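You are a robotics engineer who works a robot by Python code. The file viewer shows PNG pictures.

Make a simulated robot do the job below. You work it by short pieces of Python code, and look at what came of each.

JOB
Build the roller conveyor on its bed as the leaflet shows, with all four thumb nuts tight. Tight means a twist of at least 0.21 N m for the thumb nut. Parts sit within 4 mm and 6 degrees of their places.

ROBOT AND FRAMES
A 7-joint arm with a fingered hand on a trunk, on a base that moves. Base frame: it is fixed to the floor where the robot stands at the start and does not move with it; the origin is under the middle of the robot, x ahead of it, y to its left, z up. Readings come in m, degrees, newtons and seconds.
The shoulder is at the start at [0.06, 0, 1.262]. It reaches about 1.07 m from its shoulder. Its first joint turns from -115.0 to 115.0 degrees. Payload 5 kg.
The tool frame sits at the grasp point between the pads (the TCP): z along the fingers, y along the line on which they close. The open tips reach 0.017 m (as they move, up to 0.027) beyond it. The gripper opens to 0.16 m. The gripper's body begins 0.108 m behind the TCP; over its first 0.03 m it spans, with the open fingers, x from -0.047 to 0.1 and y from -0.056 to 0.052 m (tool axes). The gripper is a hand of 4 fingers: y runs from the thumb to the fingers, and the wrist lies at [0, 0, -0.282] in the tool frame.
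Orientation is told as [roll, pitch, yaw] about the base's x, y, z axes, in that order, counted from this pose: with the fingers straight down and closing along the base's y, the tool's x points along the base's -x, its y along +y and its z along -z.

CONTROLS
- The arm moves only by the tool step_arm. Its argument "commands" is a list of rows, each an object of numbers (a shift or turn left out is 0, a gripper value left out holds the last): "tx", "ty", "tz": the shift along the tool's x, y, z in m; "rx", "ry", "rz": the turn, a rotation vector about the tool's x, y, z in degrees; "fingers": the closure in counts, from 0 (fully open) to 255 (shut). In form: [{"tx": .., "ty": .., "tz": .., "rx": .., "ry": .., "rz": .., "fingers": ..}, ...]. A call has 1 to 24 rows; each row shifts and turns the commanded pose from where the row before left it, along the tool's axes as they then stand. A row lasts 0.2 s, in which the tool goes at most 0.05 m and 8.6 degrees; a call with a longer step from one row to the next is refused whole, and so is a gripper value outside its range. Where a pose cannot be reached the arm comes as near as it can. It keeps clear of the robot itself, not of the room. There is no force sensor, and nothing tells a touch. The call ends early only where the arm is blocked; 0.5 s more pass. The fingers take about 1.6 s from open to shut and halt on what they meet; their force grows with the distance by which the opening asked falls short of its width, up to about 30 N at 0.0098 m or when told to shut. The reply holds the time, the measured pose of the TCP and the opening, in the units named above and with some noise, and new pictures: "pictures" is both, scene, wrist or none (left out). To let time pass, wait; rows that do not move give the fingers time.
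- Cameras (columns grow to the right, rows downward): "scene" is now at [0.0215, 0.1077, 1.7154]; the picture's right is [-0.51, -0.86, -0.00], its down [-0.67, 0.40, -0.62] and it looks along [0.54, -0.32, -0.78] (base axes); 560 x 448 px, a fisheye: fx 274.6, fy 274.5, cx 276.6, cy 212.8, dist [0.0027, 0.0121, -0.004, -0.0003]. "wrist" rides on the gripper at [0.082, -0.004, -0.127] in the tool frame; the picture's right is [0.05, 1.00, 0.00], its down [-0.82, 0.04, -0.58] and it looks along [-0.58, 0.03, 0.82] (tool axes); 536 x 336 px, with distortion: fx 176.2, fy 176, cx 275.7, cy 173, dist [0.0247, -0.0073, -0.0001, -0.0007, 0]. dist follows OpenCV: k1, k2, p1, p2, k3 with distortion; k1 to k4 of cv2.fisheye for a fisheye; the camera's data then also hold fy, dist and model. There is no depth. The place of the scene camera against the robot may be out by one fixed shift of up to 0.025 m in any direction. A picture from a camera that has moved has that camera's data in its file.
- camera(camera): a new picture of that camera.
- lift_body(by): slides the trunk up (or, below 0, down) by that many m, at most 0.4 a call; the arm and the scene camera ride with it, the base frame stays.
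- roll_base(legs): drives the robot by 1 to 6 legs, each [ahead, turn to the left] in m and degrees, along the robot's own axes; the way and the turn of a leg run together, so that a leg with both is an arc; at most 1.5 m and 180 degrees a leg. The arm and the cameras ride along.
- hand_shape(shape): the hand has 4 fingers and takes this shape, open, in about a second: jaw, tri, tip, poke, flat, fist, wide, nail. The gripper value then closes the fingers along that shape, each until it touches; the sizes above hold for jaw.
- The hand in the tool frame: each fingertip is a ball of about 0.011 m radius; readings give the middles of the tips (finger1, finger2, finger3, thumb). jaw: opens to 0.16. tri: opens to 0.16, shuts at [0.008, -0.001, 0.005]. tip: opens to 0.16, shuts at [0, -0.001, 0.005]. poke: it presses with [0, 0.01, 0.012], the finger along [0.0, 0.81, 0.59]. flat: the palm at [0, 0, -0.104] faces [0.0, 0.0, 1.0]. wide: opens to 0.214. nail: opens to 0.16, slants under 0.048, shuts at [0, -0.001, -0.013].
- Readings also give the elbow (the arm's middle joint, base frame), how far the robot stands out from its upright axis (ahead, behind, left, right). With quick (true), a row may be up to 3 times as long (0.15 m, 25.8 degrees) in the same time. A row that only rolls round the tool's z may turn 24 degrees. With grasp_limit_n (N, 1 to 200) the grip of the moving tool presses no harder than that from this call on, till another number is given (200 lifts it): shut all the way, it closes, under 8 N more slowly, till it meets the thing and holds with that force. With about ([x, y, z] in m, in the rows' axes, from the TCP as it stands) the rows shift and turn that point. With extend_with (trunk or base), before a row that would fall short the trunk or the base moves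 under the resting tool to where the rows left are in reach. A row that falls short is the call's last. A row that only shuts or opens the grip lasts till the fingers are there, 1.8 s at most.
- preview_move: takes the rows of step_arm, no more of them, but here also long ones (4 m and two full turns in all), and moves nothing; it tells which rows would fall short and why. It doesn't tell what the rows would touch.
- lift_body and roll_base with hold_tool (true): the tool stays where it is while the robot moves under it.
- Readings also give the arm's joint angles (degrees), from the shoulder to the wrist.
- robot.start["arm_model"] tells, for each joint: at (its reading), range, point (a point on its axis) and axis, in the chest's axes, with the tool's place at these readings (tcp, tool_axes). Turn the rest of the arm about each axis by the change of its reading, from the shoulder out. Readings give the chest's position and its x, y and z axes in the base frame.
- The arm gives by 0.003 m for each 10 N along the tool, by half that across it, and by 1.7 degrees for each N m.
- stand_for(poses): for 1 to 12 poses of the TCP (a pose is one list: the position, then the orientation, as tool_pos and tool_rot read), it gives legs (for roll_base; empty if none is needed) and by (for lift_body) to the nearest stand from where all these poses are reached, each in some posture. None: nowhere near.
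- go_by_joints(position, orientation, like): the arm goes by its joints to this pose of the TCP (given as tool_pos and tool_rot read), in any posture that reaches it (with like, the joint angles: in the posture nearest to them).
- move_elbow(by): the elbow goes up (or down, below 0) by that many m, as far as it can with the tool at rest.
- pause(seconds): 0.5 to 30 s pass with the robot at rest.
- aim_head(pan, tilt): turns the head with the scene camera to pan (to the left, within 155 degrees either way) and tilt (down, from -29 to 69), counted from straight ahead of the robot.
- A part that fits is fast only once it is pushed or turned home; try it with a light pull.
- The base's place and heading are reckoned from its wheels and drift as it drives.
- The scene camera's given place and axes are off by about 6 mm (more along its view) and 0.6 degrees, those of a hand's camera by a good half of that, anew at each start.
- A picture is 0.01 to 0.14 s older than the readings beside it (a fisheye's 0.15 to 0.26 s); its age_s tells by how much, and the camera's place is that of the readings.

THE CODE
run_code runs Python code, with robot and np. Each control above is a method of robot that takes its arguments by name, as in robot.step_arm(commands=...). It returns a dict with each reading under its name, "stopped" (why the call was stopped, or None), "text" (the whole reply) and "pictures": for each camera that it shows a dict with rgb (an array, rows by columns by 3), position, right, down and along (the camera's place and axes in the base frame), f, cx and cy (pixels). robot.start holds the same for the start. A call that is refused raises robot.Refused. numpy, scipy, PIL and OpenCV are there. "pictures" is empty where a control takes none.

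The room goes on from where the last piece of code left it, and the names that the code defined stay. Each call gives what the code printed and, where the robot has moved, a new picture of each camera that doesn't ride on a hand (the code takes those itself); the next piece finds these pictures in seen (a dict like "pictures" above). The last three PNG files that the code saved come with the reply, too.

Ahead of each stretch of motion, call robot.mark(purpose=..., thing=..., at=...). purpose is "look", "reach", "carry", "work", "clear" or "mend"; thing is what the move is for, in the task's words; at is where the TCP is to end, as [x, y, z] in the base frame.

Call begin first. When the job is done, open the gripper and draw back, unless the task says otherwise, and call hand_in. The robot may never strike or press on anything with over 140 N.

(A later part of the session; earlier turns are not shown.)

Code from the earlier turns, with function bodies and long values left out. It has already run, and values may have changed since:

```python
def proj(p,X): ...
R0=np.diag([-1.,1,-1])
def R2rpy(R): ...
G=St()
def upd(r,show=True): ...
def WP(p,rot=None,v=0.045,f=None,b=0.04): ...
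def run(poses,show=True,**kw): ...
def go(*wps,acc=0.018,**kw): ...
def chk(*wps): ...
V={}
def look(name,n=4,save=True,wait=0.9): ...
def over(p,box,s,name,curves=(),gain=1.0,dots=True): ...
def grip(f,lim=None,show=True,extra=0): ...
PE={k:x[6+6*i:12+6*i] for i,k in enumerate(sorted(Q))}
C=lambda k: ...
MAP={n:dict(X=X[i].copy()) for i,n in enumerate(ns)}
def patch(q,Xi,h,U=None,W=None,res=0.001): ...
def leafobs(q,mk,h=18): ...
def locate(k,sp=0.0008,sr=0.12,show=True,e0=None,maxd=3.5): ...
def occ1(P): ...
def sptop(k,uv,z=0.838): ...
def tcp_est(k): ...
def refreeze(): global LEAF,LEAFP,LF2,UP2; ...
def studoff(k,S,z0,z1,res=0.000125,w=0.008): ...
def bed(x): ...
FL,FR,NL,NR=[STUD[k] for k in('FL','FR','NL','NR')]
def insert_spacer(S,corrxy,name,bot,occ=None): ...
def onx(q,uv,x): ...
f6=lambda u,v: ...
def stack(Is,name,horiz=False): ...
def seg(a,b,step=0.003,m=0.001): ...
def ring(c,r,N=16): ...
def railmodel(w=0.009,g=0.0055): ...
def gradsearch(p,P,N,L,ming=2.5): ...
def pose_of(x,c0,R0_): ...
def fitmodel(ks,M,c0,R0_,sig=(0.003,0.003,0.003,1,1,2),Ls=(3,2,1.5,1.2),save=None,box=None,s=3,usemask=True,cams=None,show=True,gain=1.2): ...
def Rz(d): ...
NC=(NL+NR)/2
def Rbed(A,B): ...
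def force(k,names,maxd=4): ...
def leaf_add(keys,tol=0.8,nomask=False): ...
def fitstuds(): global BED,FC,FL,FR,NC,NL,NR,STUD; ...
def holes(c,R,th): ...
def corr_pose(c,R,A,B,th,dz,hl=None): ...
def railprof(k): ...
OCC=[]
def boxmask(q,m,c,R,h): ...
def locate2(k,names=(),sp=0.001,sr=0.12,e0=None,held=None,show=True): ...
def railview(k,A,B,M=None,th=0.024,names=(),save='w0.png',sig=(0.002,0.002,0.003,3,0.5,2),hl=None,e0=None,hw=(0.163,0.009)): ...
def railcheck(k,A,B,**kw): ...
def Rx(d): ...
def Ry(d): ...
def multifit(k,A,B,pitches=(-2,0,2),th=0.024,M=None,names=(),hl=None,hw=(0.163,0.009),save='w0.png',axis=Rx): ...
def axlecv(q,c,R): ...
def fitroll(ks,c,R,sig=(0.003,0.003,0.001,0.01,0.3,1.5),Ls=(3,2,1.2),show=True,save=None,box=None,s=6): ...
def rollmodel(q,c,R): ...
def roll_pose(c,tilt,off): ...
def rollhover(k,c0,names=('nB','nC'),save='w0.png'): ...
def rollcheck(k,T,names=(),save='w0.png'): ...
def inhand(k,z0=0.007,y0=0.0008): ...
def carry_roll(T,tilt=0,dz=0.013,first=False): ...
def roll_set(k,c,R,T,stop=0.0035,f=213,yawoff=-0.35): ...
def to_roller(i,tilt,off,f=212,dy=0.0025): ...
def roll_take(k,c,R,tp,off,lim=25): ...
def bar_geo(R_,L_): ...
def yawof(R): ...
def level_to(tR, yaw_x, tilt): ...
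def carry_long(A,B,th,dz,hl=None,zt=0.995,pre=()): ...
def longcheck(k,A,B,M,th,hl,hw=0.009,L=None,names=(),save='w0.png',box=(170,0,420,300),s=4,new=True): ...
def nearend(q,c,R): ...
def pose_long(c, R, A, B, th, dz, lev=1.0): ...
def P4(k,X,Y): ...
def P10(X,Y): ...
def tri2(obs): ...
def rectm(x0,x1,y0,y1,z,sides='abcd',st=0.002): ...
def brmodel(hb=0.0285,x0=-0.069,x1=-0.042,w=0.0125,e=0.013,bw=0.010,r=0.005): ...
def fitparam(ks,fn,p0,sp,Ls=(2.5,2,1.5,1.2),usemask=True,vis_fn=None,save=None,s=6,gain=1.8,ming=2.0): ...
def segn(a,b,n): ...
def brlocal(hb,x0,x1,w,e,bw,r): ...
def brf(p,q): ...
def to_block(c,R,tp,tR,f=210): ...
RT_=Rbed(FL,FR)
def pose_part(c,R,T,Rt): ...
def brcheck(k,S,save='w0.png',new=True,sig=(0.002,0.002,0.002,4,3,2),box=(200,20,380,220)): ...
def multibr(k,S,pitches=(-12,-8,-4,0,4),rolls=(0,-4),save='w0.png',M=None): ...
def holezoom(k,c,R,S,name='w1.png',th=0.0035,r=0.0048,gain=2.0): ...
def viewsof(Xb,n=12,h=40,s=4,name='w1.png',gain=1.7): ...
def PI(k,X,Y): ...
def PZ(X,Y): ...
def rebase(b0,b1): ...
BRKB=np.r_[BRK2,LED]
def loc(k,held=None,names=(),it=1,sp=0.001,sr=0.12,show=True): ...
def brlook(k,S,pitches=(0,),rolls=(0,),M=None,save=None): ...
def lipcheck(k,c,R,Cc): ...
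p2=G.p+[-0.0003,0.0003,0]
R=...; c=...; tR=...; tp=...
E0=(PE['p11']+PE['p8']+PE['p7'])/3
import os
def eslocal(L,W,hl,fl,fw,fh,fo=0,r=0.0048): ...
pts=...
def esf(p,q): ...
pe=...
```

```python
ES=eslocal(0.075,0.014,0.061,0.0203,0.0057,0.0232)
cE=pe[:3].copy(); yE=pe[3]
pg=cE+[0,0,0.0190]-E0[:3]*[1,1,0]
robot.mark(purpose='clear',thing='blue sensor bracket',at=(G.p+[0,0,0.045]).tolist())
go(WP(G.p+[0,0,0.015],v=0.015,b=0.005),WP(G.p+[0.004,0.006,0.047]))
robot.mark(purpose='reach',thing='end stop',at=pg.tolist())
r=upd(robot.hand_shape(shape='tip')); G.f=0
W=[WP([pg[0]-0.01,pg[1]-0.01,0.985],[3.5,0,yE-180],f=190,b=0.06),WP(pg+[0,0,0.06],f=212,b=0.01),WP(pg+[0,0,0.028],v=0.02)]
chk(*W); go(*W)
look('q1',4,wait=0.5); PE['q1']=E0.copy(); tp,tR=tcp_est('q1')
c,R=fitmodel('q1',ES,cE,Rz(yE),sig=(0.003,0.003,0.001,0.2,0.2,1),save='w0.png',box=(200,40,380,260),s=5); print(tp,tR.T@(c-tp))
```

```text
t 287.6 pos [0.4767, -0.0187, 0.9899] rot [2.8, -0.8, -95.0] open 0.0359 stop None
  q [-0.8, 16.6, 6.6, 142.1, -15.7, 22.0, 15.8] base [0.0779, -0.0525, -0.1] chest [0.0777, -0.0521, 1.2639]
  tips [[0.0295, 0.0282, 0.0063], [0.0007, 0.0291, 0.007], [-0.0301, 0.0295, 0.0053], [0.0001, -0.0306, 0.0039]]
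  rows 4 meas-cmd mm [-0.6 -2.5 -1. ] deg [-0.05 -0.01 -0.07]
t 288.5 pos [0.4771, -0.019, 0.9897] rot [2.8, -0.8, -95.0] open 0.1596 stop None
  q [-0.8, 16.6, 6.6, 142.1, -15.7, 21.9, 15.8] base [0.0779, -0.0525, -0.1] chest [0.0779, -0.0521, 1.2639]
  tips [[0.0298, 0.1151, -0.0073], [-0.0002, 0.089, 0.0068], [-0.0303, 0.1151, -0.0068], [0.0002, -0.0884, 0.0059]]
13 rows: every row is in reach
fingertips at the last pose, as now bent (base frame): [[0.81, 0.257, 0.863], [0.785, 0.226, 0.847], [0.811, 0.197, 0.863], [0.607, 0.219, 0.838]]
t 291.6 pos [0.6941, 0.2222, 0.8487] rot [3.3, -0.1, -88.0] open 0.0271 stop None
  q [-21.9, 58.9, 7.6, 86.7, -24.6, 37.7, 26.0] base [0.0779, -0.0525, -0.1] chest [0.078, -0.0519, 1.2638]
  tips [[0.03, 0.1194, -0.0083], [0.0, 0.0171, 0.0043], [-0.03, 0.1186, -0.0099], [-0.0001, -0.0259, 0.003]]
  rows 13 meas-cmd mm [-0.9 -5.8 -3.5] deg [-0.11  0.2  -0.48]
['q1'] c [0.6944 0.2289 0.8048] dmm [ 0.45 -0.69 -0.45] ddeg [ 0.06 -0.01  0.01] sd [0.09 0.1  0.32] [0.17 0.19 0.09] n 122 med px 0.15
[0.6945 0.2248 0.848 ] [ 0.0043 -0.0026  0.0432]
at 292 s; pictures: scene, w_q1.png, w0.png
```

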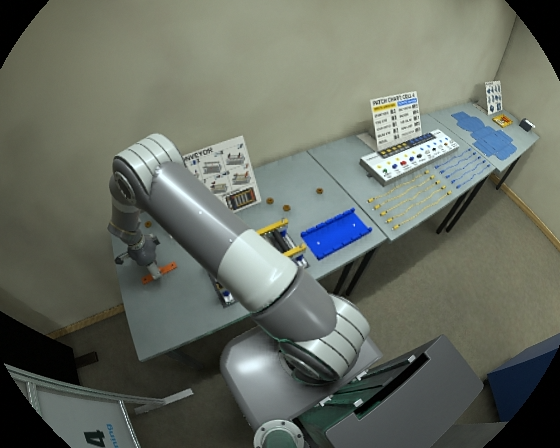

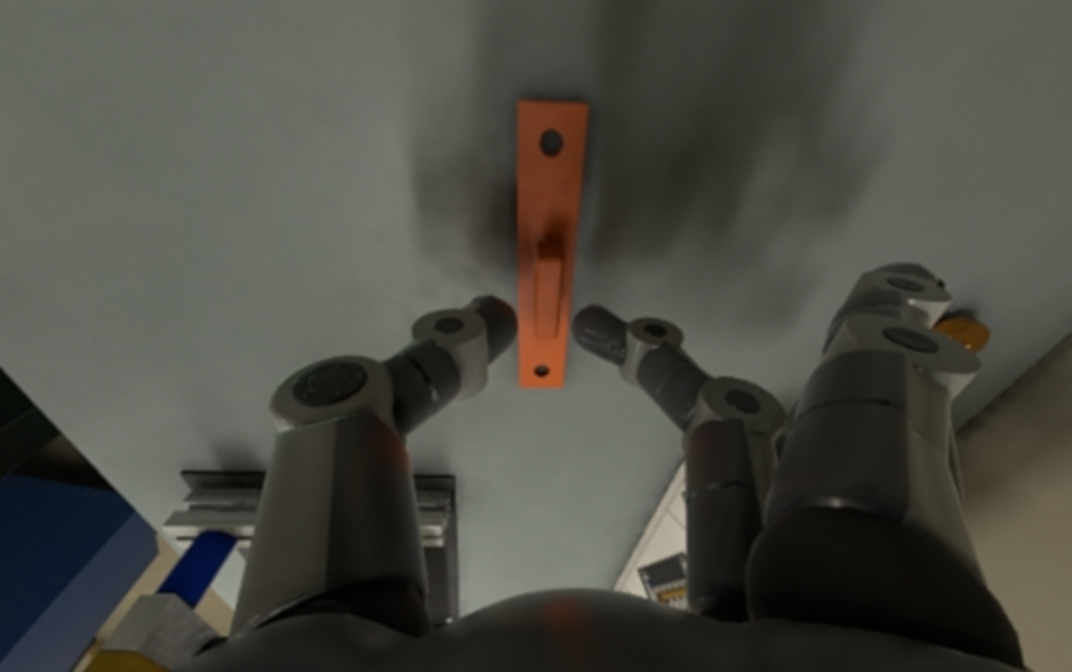

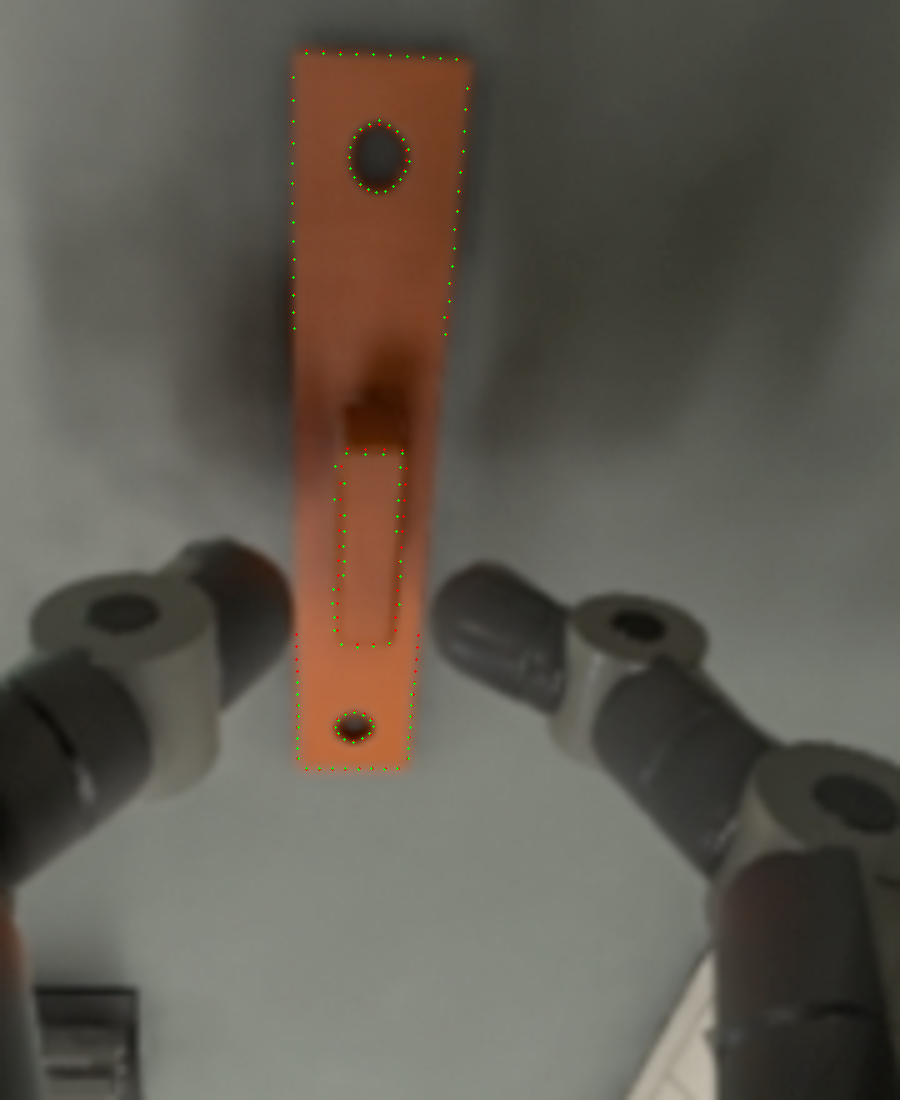

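```python
Rc,Rt=level_to(tR,yawof(R),3.5)
tgt=c+R@np.array([-0.0008,0,0.0195])
pc=G.p+(tgt-tp)
go(WP([pc[0],pc[1],G.p[2]-0.008],Rc,f=206,v=0.012,b=0.004),WP(pc,v=0.009))
look('q2',3,save=False,wait=0.2); PE['q2']=E0.copy(); tp,tR=tcp_est('q2')
c,R=fitmodel('q2',ES,c,R,sig=(0.003,0.003,0.002,0.2,0.2,1)); rel=tR.T@(c+[0,0,0.0145]-tp); print('fin in tool',rel)
if abs(rel[0])<0.004 and abs(rel[1])<0.003:
    grip(255,15); upd(robot.pause(seconds=1.0))
    look('q3',3,save=False,wait=0.2); PE['q3']=E0.copy(); tp,tR=tcp_est('q3')
    c,R=fitmodel('q3',ES,c,R,sig=(0.003,0.003,0.002,3,3,2),save='w0.png',box=(200,40,380,260),s=5); print(tR.T@(c-tp),R2rpy(R@R0))
```

```text
t 292.7 pos [0.6957, 0.2249, 0.8258] rot [3.3, -0.1, -88.0] open 0.031 stop None
  q [-22.5, 61.8, 7.2, 84.9, -24.4, 36.3, 26.8] base [0.0779, -0.0525, -0.1] chest [0.0779, -0.052, 1.2638]
  tips [[0.0298, 0.1256, -0.0151], [0.0003, 0.0259, 0.006], [-0.0299, 0.1204, -0.0112], [0.0005, -0.0281, 0.0034]]
  rows 3 meas-cmd mm [ 0.7 -6.3 -2.6] deg [-0.36  0.15 -0.64]
['q2'] c [0.694  0.2287 0.8052] dmm [-0.37 -0.19  0.43] ddeg [ 0.03  0.2  -0.05] sd [0.07 0.1  0.29] [0.16 0.18 0.07] n 130 med px 0.17
fin in tool [ 0.0008 -0.0008  0.0052]
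t 294.4 pos [0.6957, 0.2248, 0.8257] rot [3.4, -0.1, -87.9] open 0.0087 stop None
  q [-22.5, 61.8, 7.2, 85.0, -24.4, 36.3, 26.8] base [0.0779, -0.0525, -0.1] chest [0.078, -0.052, 1.2638]
  tips [[0.0309, 0.1143, -0.006], [-0.0006, 0.0138, 0.0059], [-0.0295, 0.1068, -0.0007], [0.0003, -0.0151, 0.0038]]
t 295.4 pos [0.6957, 0.2248, 0.8257] rot [3.4, -0.1, -87.9] open 0.009 stop None
  q [-22.5, 61.8, 7.2, 85.0, -24.4, 36.3, 26.8] base [0.0779, -0.0525, -0.1] chest [0.078, -0.052, 1.2638]
  tips [[0.0301, 0.0942, 0.0036], [-0.0006, 0.0138, 0.0059], [-0.0291, 0.1043, 0.0009], [0.0003, -0.0151, 0.0038]]
['q3'] c [0.6964 0.2289 0.806 ] dmm [2.4  0.17 0.78] ddeg [-0.1  -0.33 -0.13] sd [0.08 0.11 0.34] [0.25 0.66 0.07] n 117 med px 0.11
[0.001  0.0007 0.019 ] [-0.1401  0.0108 92.3072]
at 295 s; pictures: scene, w0.png
```

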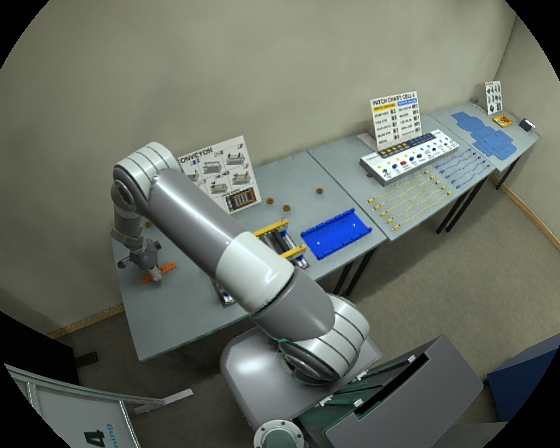

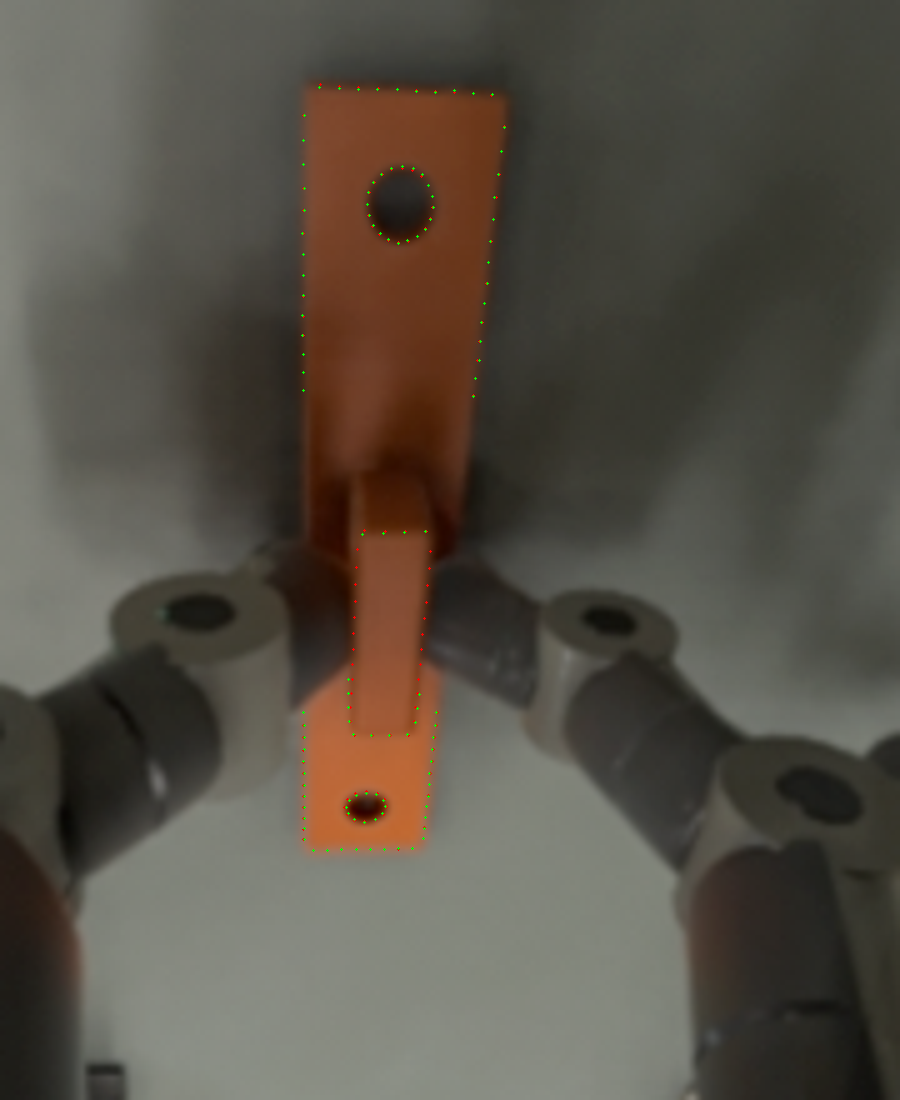

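```python
IN=(tR.T@(c-tp),tR.T@R)
for n in ('eR','eL'): MAP[n]['on']=False
RE=Rbed(NR,FR); mE=(NR+FR)/2
T=np.r_[mE[:2],0.938+0.0045+0.011]
p2,R2=pose_part(G.p+G.R@IN[0],G.R@IN[1],T-E0[:3]*[1,1,0]+[0,0.001,0],RE)
robot.mark(purpose='carry',thing='end stop',at=(p2-[0,0,0.036]).tolist())
W=[WP(G.p+[0,0,0.012],v=0.01,b=0.005),WP([G.p[0]-0.01,G.p[1]-0.02,1.005],b=0.06),WP([p2[0],p2[1],1.0],R2,b=0.015),WP(p2,v=0.012)]
chk(*W); go(*W,acc=0.014)
ES2=np.r_[ES[:-32],ES[-8:]]
def escheck(k,save='w0.png',sig=(0.002,0.002,0.002,3,3,2)):
    look(k,4,save=False,wait=0.3); PE[k]=E0.copy(); tp,tR=tcp_est(k); Rr=tR@IN[1]
    loc(k,(tp+tR@IN[0]+[0,0,0.008],Rr,np.array([0.076,0.015,0.014]))); tp,tR=tcp_est(k)
    c,R=fitmodel(k,ES2,tp+tR@IN[0],tR@IN[1],sig=sig)
    a,b=c+R@np.array([0.061,0,-0.0045]),c+R@np.array([-0.061,0,-0.0045])
    print('true-cmd',np.round((tp-G.p)*1e3,1),'A',np.round((a-NR)*1e3,1),'B',np.round((b-FR)*1e3,1),'rel',np.round(R2rpy(RE.T@R@R0),1),'in tool',np.round(tR.T@(c-tp),4))
    q=C(k); cv=[(proj(q,c+ES2[:,:3]@R.T),(255,0,0))]
    for S in (NR,FR): cv+=[(proj(q,ring(np.r_[S[:2],0.938],0.003)[:,:3]),(0,255,0)),(proj(q,ring(np.r_[S[:2],0.9127],0.005)[:,:3]),(0,128,255))]
    if save: over(V[k],(200,30,380,240),5,save,cv,gain=1.3)
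    return c,R,tp,tR
c,R,tp,tR=escheck('q4')
holezoom('q4',c+R@[0.061,0,0],R,NR,th=0.0045,gain=1.3)
```

```text
20 rows: every row is in reach
fingertips at the last pose, as now bent (base frame): [[0.504, -0.172, 0.974], [0.53, -0.253, 0.967], [0.564, -0.165, 0.977], [0.528, -0.282, 0.968]]
t 299.8 pos [0.529, -0.2664, 0.9719] rot [3.1, -0.1, -2.8] open 0.0088 stop None
  q [57.2, 34.1, 31.3, 120.9, -36.3, 38.7, -105.1] base [0.0779, -0.0525, -0.1] chest [0.0779, -0.0521, 1.2634]
  tips [[0.0301, 0.0942, 0.0036], [-0.0006, 0.0138, 0.0059], [-0.0301, 0.1032, 0.0019], [0.0001, -0.0155, 0.0029]]
  rows 20 meas-cmd mm [-1.5 -3.1 -0.5] deg [-0.42  0.11 -0.31]
q4 located ['sNR', 'nA', 'nC', 'sNL'] 12 edges 55 mm [-0.09  0.47 -0.38] deg [ 0.07 -0.18  0.2 ] res [0.11 0.08 0.26 0.28] 0.09
['q4'] c [ 0.5289 -0.2629  0.9475] dmm [ 0.06  0.18 -4.36] ddeg [-0.44 -0.76 -0.08] sd [0.11 0.08 0.37] [1.55 0.3  0.08] n 107 med px 0.17
true-cmd [-0.7 -1.7 -1.6] A [ 0.5 -2.1  6.1] B [ 0.4 -2.4  7.6] rel [ 0.7  0.7 -0.1] in tool [0.0009 0.0007 0.0234]
at 300 s; pictures: scene, w0.png, w1.png
```

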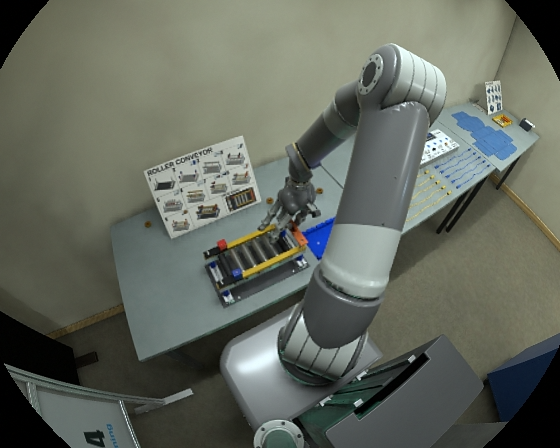

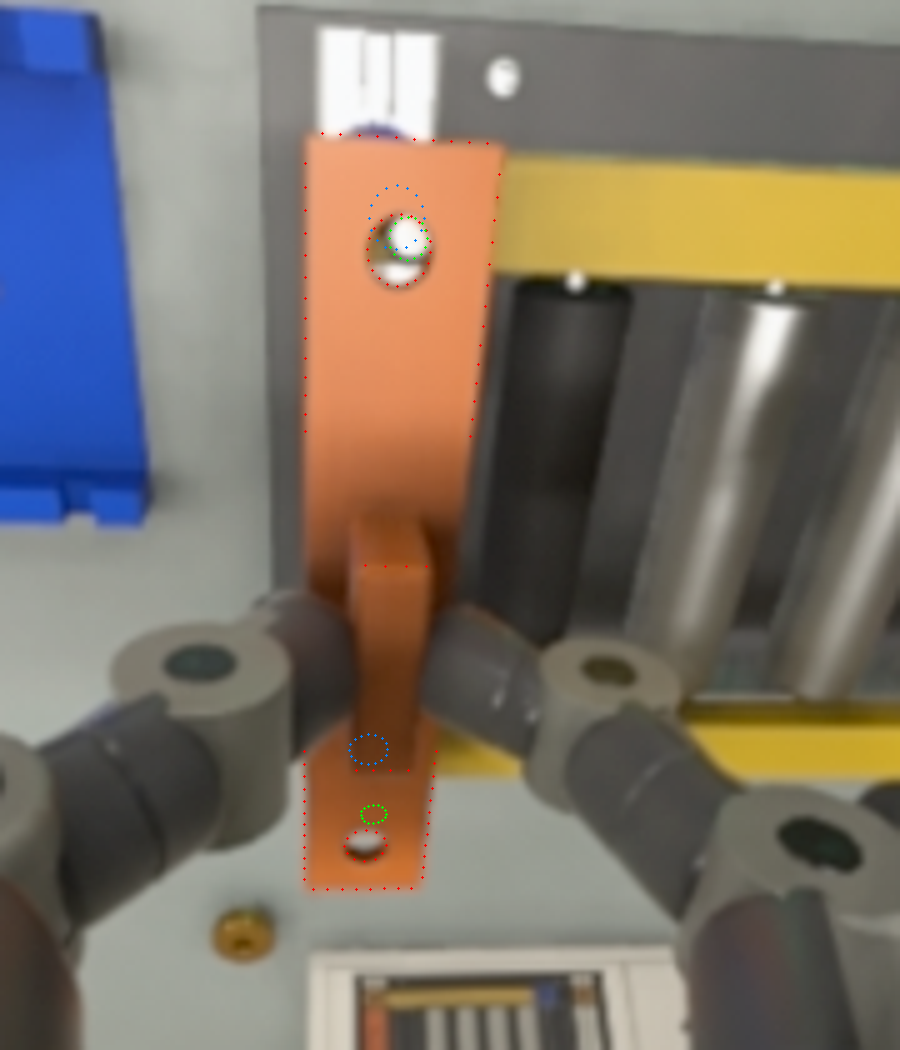

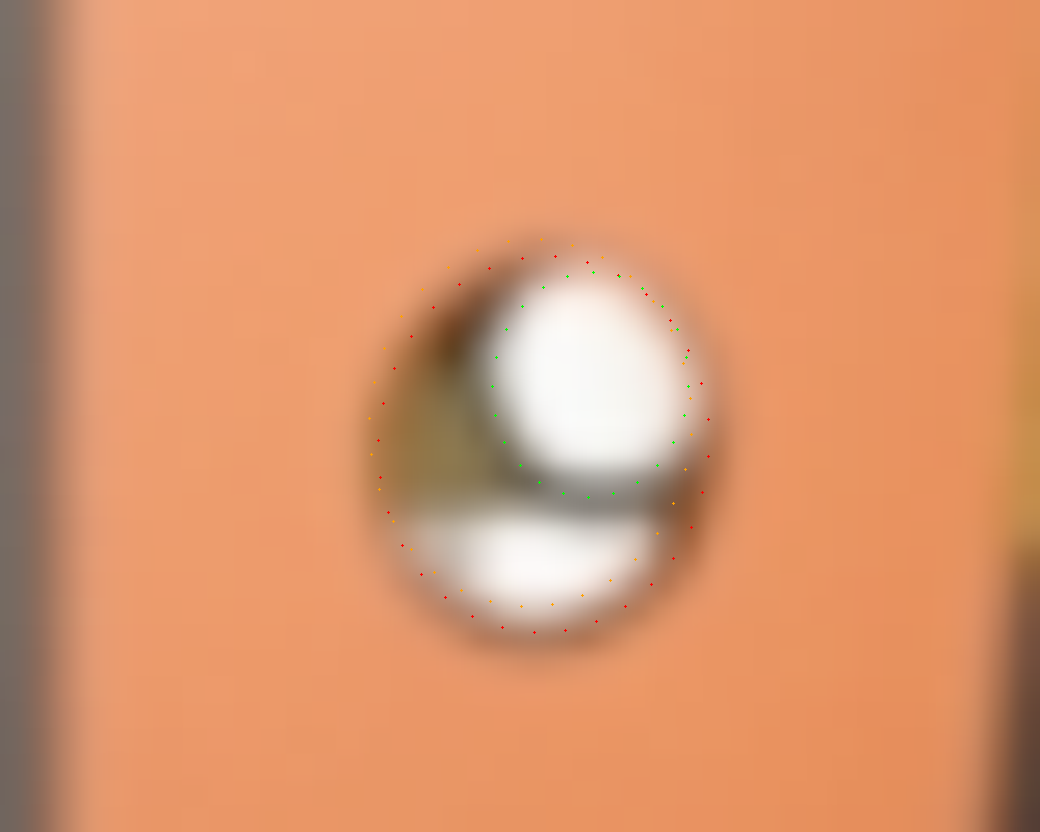

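```python
IN=(tR.T@(c-tp),tR.T@R)
p2,R2=pose_part(c,R,np.r_[mE[:2]+[-0.0002,-0.0004],0.938+0.0045+0.0018],RE)
run([(p2,R2,None),(p2,R2,None)],grasp_limit_n=24)
c,R,tp,tR=escheck('q5')
holezoom('q5',c+R@[0.061,0,0],R,NR,th=0.0045,gain=1.3)
```

```text
t 300.4 pos [0.5291, -0.2644, 0.9684] rot [4.0, 0.5, -2.6] open 0.0087 stop None
  q [57.5, 35.0, 31.6, 120.3, -36.1, 39.7, -106.0] base [0.0779, -0.0525, -0.1] chest [0.0778, -0.0521, 1.2634]
  tips [[0.0304, 0.0948, 0.004], [0.0001, 0.0143, 0.0045], [-0.0301, 0.1032, 0.0019], [-0.0005, -0.0137, 0.0029]]
  rows 2 meas-cmd mm [-1.1 -2.6 -0.8] deg [-0.26 -0.03 -0.26]
q5 located ['sNR', 'nA', 'nC', 'sNL'] 15 edges 55 mm [-1.43  2.05 -1.49] deg [ 0.01 -0.06  0.31] res [0.05 0.06 0.15 0.2 ] 0.13
['q5'] c [ 0.5283 -0.2611  0.945 ] dmm [ 0.08 -0.03  0.24] ddeg [-0.68  0.07 -0.1 ] sd [0.12 0.09 0.34] [1.5  0.25 0.09] n 101 med px 0.17
true-cmd [-1.  -1.7 -1.2] A [-0.2 -0.3  4.1] B [-0.3 -0.7  4.4] rel [ 0.5  0.1 -0.2] in tool [0.0009 0.0007 0.0231]
at 300 s; pictures: scene, w0.png, w1.png
```

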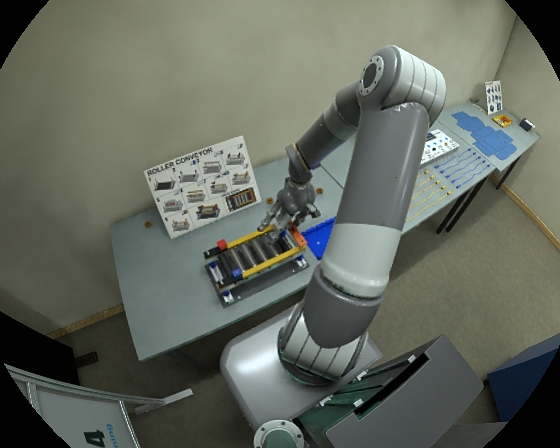

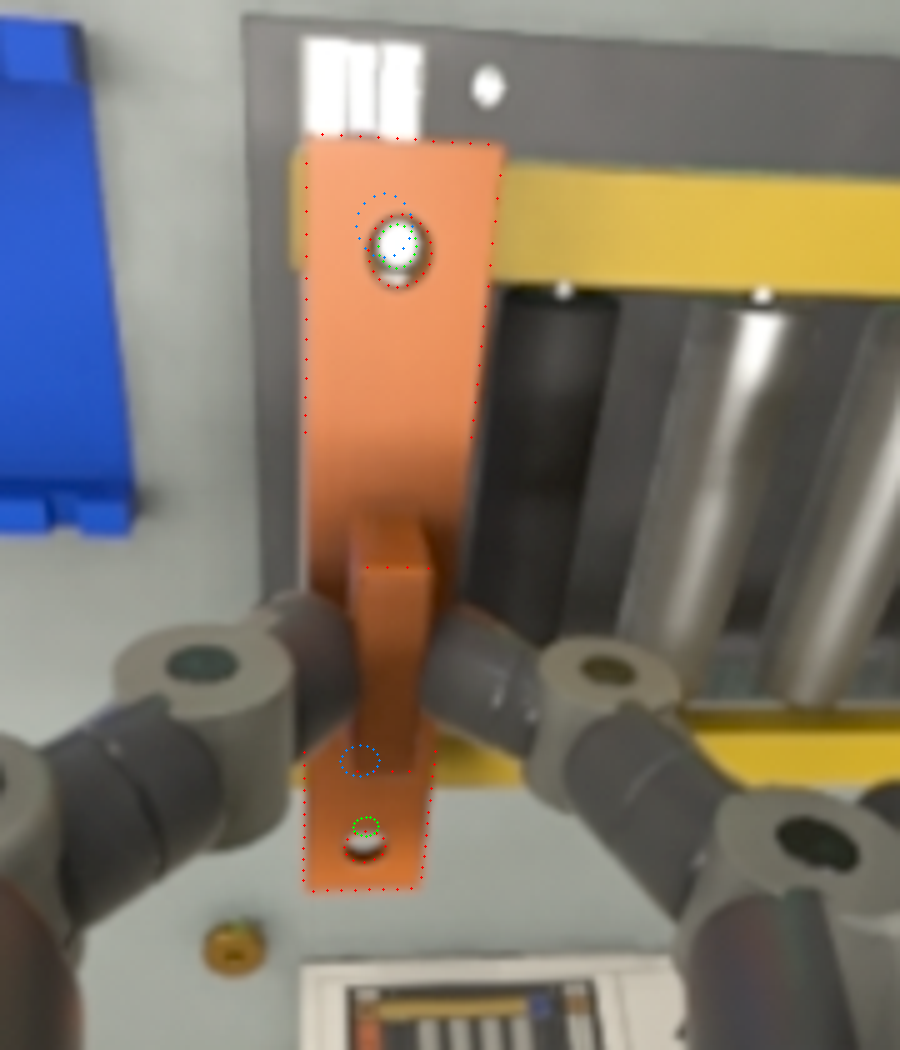

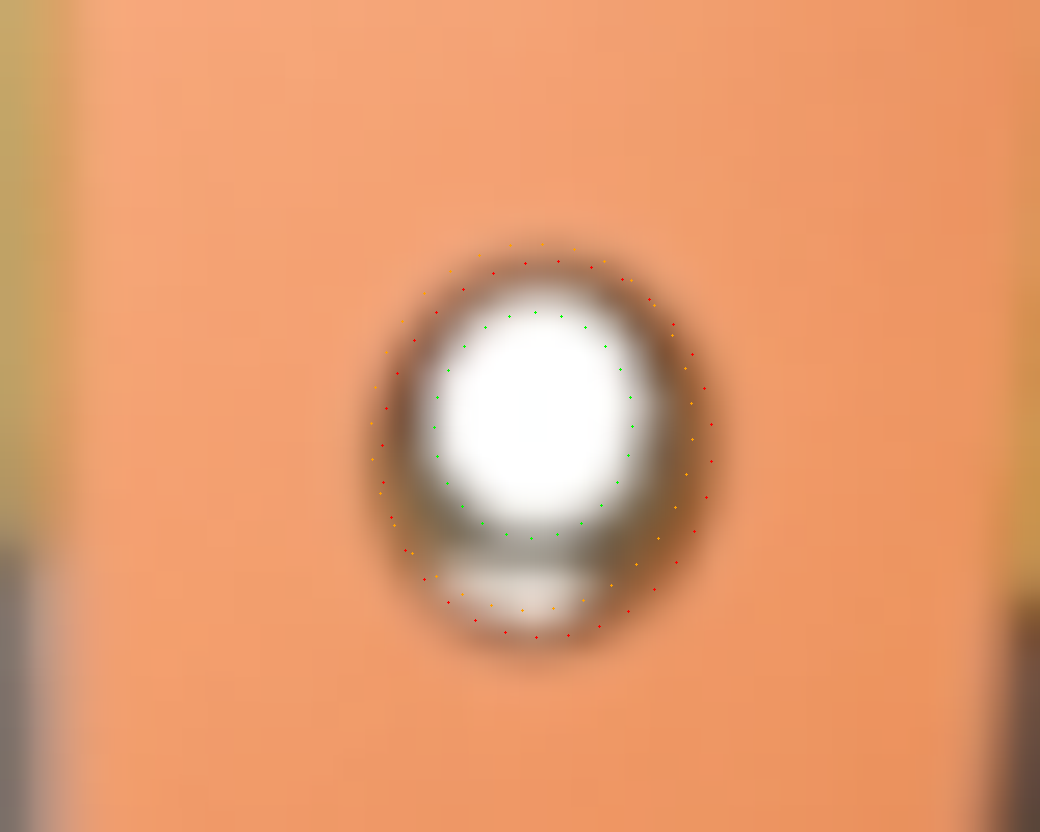

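```python
IN=(tR.T@(c-tp),tR.T@R)
p2=G.p+[-0.0002,0.0003,0]
run([(p2-[0,0,0.001],G.R,None),(p2-[0,0,0.004],G.R,None),(p2-[0,0,0.0075],G.R,None)])
c,R,tp,tR=escheck('q6')
```

```text
t 301.4 pos [0.5281, -0.2654, 0.9623] rot [4.1, 0.5, -2.6] open 0.0087 stop None
  q [57.0, 35.8, 30.9, 120.3, -36.5, 38.6, -105.3] base [0.0779, -0.0525, -0.1] chest [0.0776, -0.0522, 1.262]
  tips [[0.0304, 0.0948, 0.004], [0.0001, 0.0143, 0.0045], [-0.0301, 0.1032, 0.0019], [-0.0005, -0.0137, 0.0029]]
  rows 3 meas-cmd mm [-1.9 -3.9  0.6] deg [-0.16 -0.04 -0.26]
q6 located ['sNR', 'nA', 'nC', 'sNL'] 16 edges 55 mm [-0.08  1.27 -0.37] deg [-0.02 -0.12  0.22] res [0.05 0.06 0.09 0.13] 0.1
['q6'] c [ 0.528  -0.2609  0.9372] dmm [0.08 0.01 0.14] ddeg [-0.6   0.09  0.08] sd [0.1  0.09 0.36] [1.49 0.29 0.09] n 105 med px 0.16
true-cmd [-1.2 -1.9 -1.6] A [-0.5 -0.2 -3.5] B [-0.6 -0.4 -3.4] rel [ 1.   0.  -0.1] in tool [0.0008 0.0007 0.023 ]
at 301 s; pictures: scene, w0.png
```

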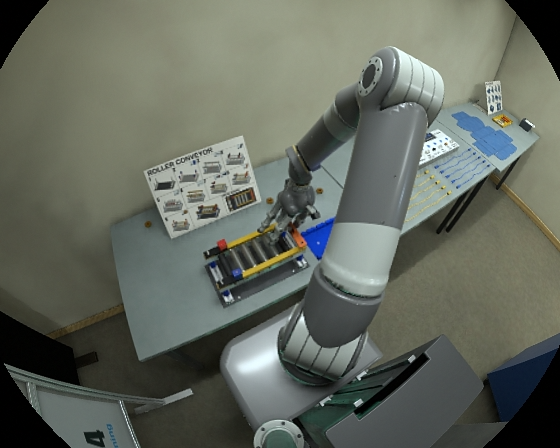

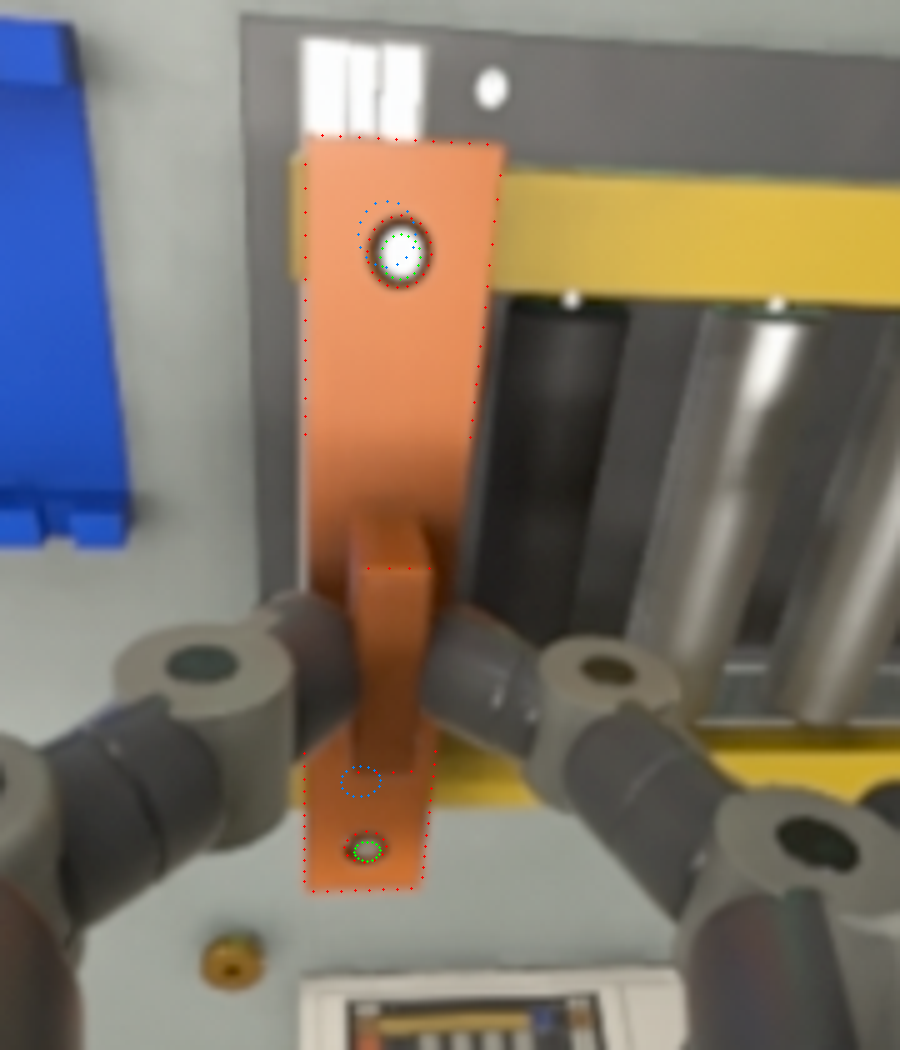

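```python
go(WP(G.p+[0.0004,0.0002,-0.0198],v=0.007))
robot.mark(purpose='clear',thing='end stop',at=(G.p+[0,0,0.05]).tolist())
grip(205)
IN=(tR.T@(np.r_[mE[:2],0.917]-(tp-[0,0,0.0198])),tR.T@RE)
c,R,tp,tR=escheck('q7',sig=(0.002,0.002,0.003,2,2,2)); print(c)
OCC.append((np.r_[mE[:2],0.915],RE.copy(),np.array([0.076,0.015,0.003]))); OCC.append((np.r_[mE[:2],0.929],RE.copy(),np.array([0.021,0.007,0.012])))
info=viewsof(MAP['nC']['X']-[0,0,0.004],8,18,10,'w1.png',gain=1.5)
```

```text
t 302.3 pos [0.5298, -0.2652, 0.9413] rot [4.1, 0.6, -2.6] open 0.0087 stop None
  q [55.4, 38.2, 29.1, 120.0, -37.6, 36.2, -103.2] base [0.0779, -0.0525, -0.1] chest [0.0774, -0.052, 1.2621]
  tips [[0.0304, 0.0948, 0.004], [0.0001, 0.0143, 0.0045], [-0.0301, 0.1032, 0.0019], [-0.0005, -0.0137, 0.0029]]
  rows 3 meas-cmd mm [-0.6 -3.9 -0.6] deg [-0.16  0.06 -0.26]
t 303.8 pos [0.5296, -0.2652, 0.9412] rot [4.1, 0.7, -2.6] open 0.0321 stop None
  q [55.4, 38.2, 29.1, 120.0, -37.6, 36.2, -103.2] base [0.0779, -0.0525, -0.1] chest [0.0774, -0.0521, 1.262]
  tips [[0.0304, 0.1227, -0.0142], [-0.0003, 0.0269, 0.0058], [-0.0295, 0.1225, -0.0141], [0.0007, -0.0273, 0.0043]]
q7 located ['sNR', 'nA', 'nC', 'sNL'] 18 edges 51 mm [ 0.72  1.26 -1.6 ] deg [ 0.03 -0.07  0.15] res [0.06 0.03 0.06 0.16] 0.12
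['q7'] c [ 0.5286 -0.2605  0.9185] dmm [-0.64 -0.37  0.83] ddeg [ 0.34 -0.38  0.02] sd [0.12 0.1  0.38] [1.36 0.29 0.09] n 102 med px 0.2
true-cmd [-0.9 -1.5 -0.9] A [  0.2   0.2 -22.6] B [  0.1   0.2 -21.8] rel [-0.3  0.4  0. ] in tool [0.0008 0.0006 0.0226]
[ 0.5286 -0.2605  0.9185]
c2 0.219 [ 0.603 -0.43   0.956] [162. 175.]
d3 0.224 [ 0.551 -0.551  0.957] [276. 212.]
p3 0.225 [ 0.874 -0.597  0.957] [417. 142.]
p2 0.275 [ 0.874 -0.599  1.025] [381. 119.]
k2 0.339 [ 0.412 -0.509  0.948] [269. 273.]
l2 0.344 [ 0.408 -0.579  0.953] [296. 272.]
h2 0.345 [ 0.413 -0.464  0.949] [243. 268.]
k1 0.353 [ 0.411 -0.508  0.979] [272. 256.]
at 304 s; pictures: scene, w0.png, w1.png
```

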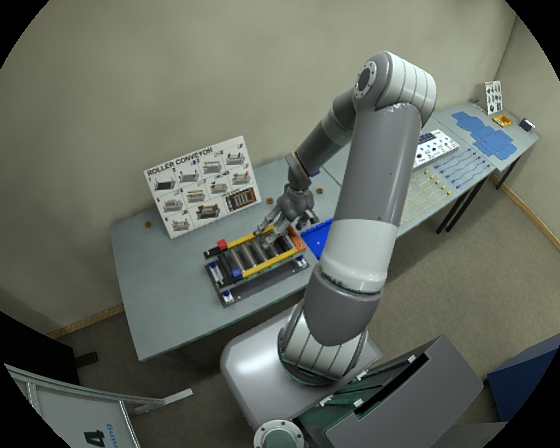

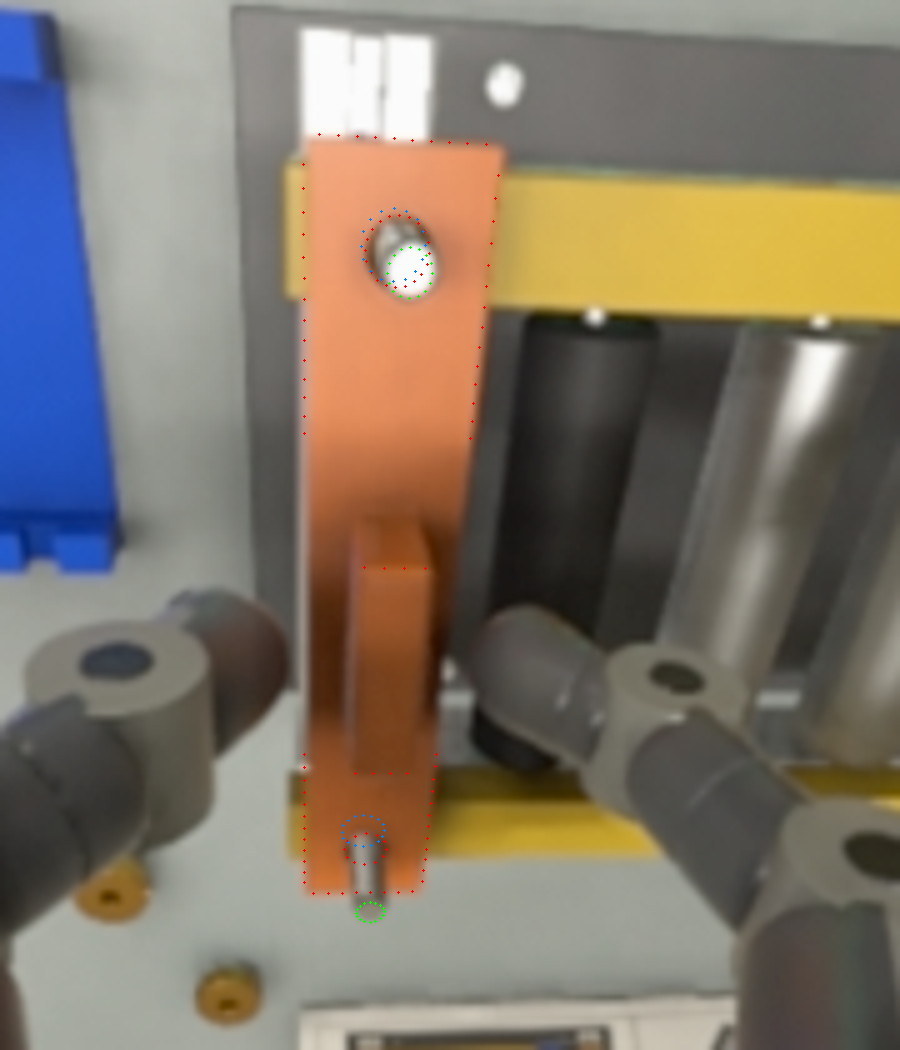

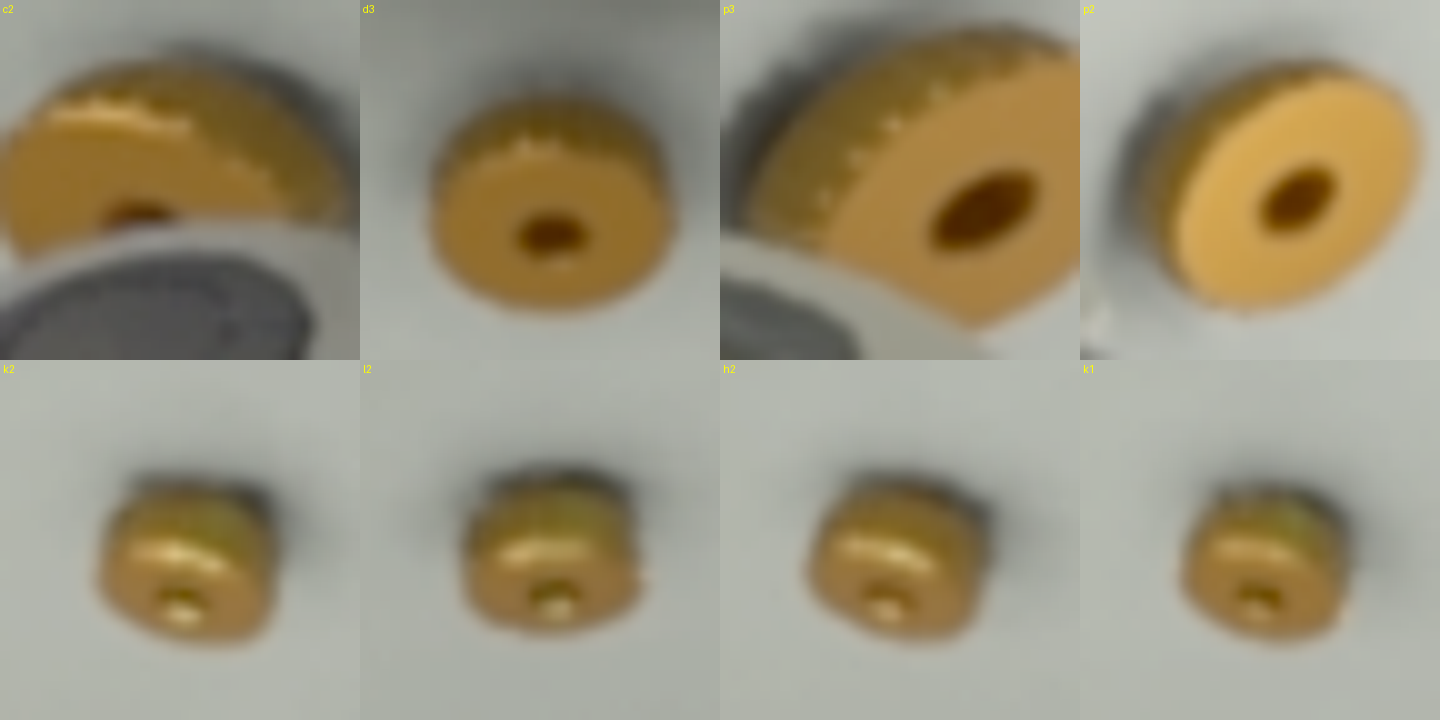

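```python
def arc(c,r,a0,a1,n):
    t=np.linspace(a0,a1,n); return np.c_[c[0]+r*np.cos(t),c[1]+r*np.sin(t),np.full(n,c[2]),-np.sin(t),np.cos(t),np.zeros(n)]
def nutf(p,q):
    c=np.array(p[:3]); a=np.arctan2(*(q['position']-c)[[1,0]])
    return np.r_[arc(c,p[3],a+1.4,a+2*np.pi-1.4,22),arc(c-[0,0,p[4]],p[3],a-1.3,a+1.3,16),ring(c,p[5],14)]
for n,ks in (('nC',['d3','p3','p2','c2','k2','l2','p1']),('nB',['p1','o1','q7','q4','a9','o10'])):
    pn=fitparam(ks,nutf,np.r_[MAP[n]['X'][:2],0.8135,0.015,0.010,0.0045],[.002,.002,.004,.001,.004,.001],save='w0.png' if n=='nC' else 'w1.png',s=7,gain=1.4,Ls=(2.5,2,1.5,1.2,1.2)); print(n)
```

```text
p [0.7174, -0.5409, 0.8142, 0.0149, 0.0135, 0.0038] sd [0.0001, 0.0001, 0.0001, 0.0001, 0.0003, 0.0001] med 0.28
nC
p [0.709, -0.3575, 0.815, 0.0144, 0.0133, 0.004] sd [0.0001, 0.0002, 0.0002, 0.0001, 0.0004, 0.0002] med 0.28
nB
at 304 s; pictures: w0.png, w1.png
```

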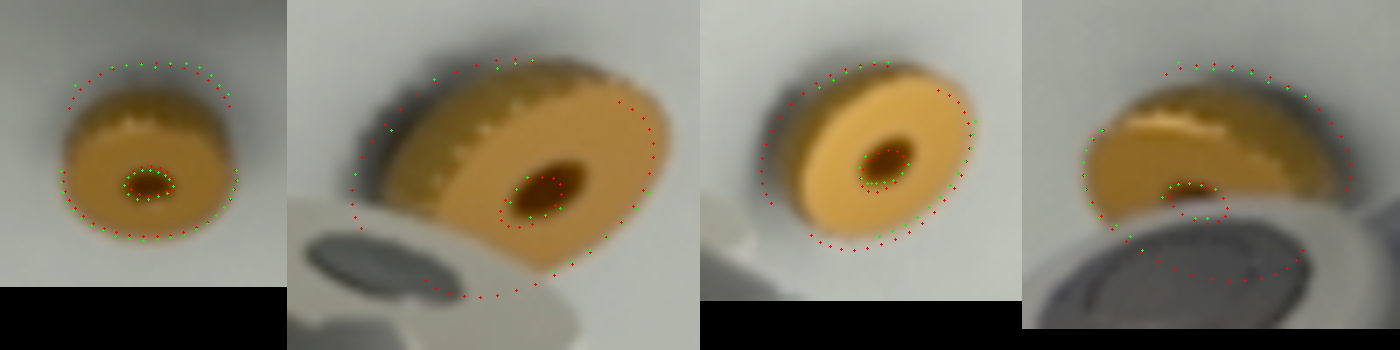

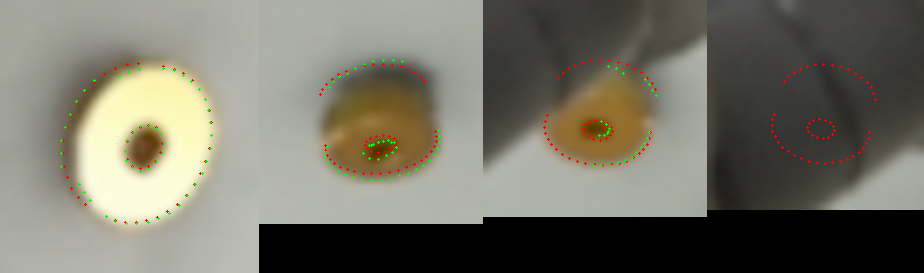

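```python
E0=(PE['q4']+PE['q5']+PE['q6']+PE['q7'])/4; print(E0)
NB=np.array([0.709,-0.3575,0.815])
pg=NB+[0,0.0015,0.003]
robot.mark(purpose='reach',thing='thumb nut',at=pg.tolist())
W=[WP(G.p+[0,0,0.012],v=0.015,b=0.005),WP(G.p+[0.01,-0.005,0.035],b=0.015),WP([pg[0],pg[1],0.97],[3,0,-2.6],f=188,b=0.05),WP(pg+[0,0,0.06],b=0.01),WP(pg+[0,0,0.026],v=0.02)]
chk(*W); go(*W)
look('r1',4,wait=0.5); loc('r1',names=('nA',)); tp,tR=tcp_est('r1')
pn=fitparam(['r1'],nutf,np.r_[NB,0.0147,0.010,0.004],[.003,.003,.0005,.001,.003,.001],save='w0.png',s=16,gain=1.4); print(tp,tR.T@(pn[:3]-tp))
```

```text
[-0.0002  0.0013 -0.001   0.0004 -0.0019  0.0039]
11 rows: every row is in reach
fingertips at the last pose, as now bent (base frame): [[0.683, -0.238, 0.864], [0.708, -0.335, 0.839], [0.743, -0.241, 0.864], [0.705, -0.389, 0.839]]
t 306.4 pos [0.7069, -0.3611, 0.8442] rot [2.9, 0.4, -2.6] open 0.0425 stop None
  q [44.0, 67.1, 24.3, 74.4, -42.5, 53.6, -114.6] base [0.0779, -0.0525, -0.1] chest [0.0775, -0.0521, 1.2621]
  tips [[0.0308, 0.1246, -0.0155], [0.0002, 0.0322, 0.0053], [-0.0311, 0.1244, -0.0148], [0.0003, -0.0344, 0.0043]]
  rows 11 meas-cmd mm [-2.1 -5.1  0.2] deg [-0.08  0.4   0.  ]
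r1 located ['nA', 'nB'] 0 edges 2 mm [0.47 0.99 0.13] deg [ 0.01 -0.13  0.26] res [0.46 0.43] 0.45
p [0.7079, -0.3588, 0.815, 0.0149, 0.0084, 0.0043] sd [0.0003, 0.0001, 0.0005, 0.0002, 0.001, 0.0002] med 0.15
[ 0.7067 -0.3599  0.8442] [-0.0013 -0.0003  0.0292]
at 306 s; pictures: scene, w_r1.png, w0.png
```

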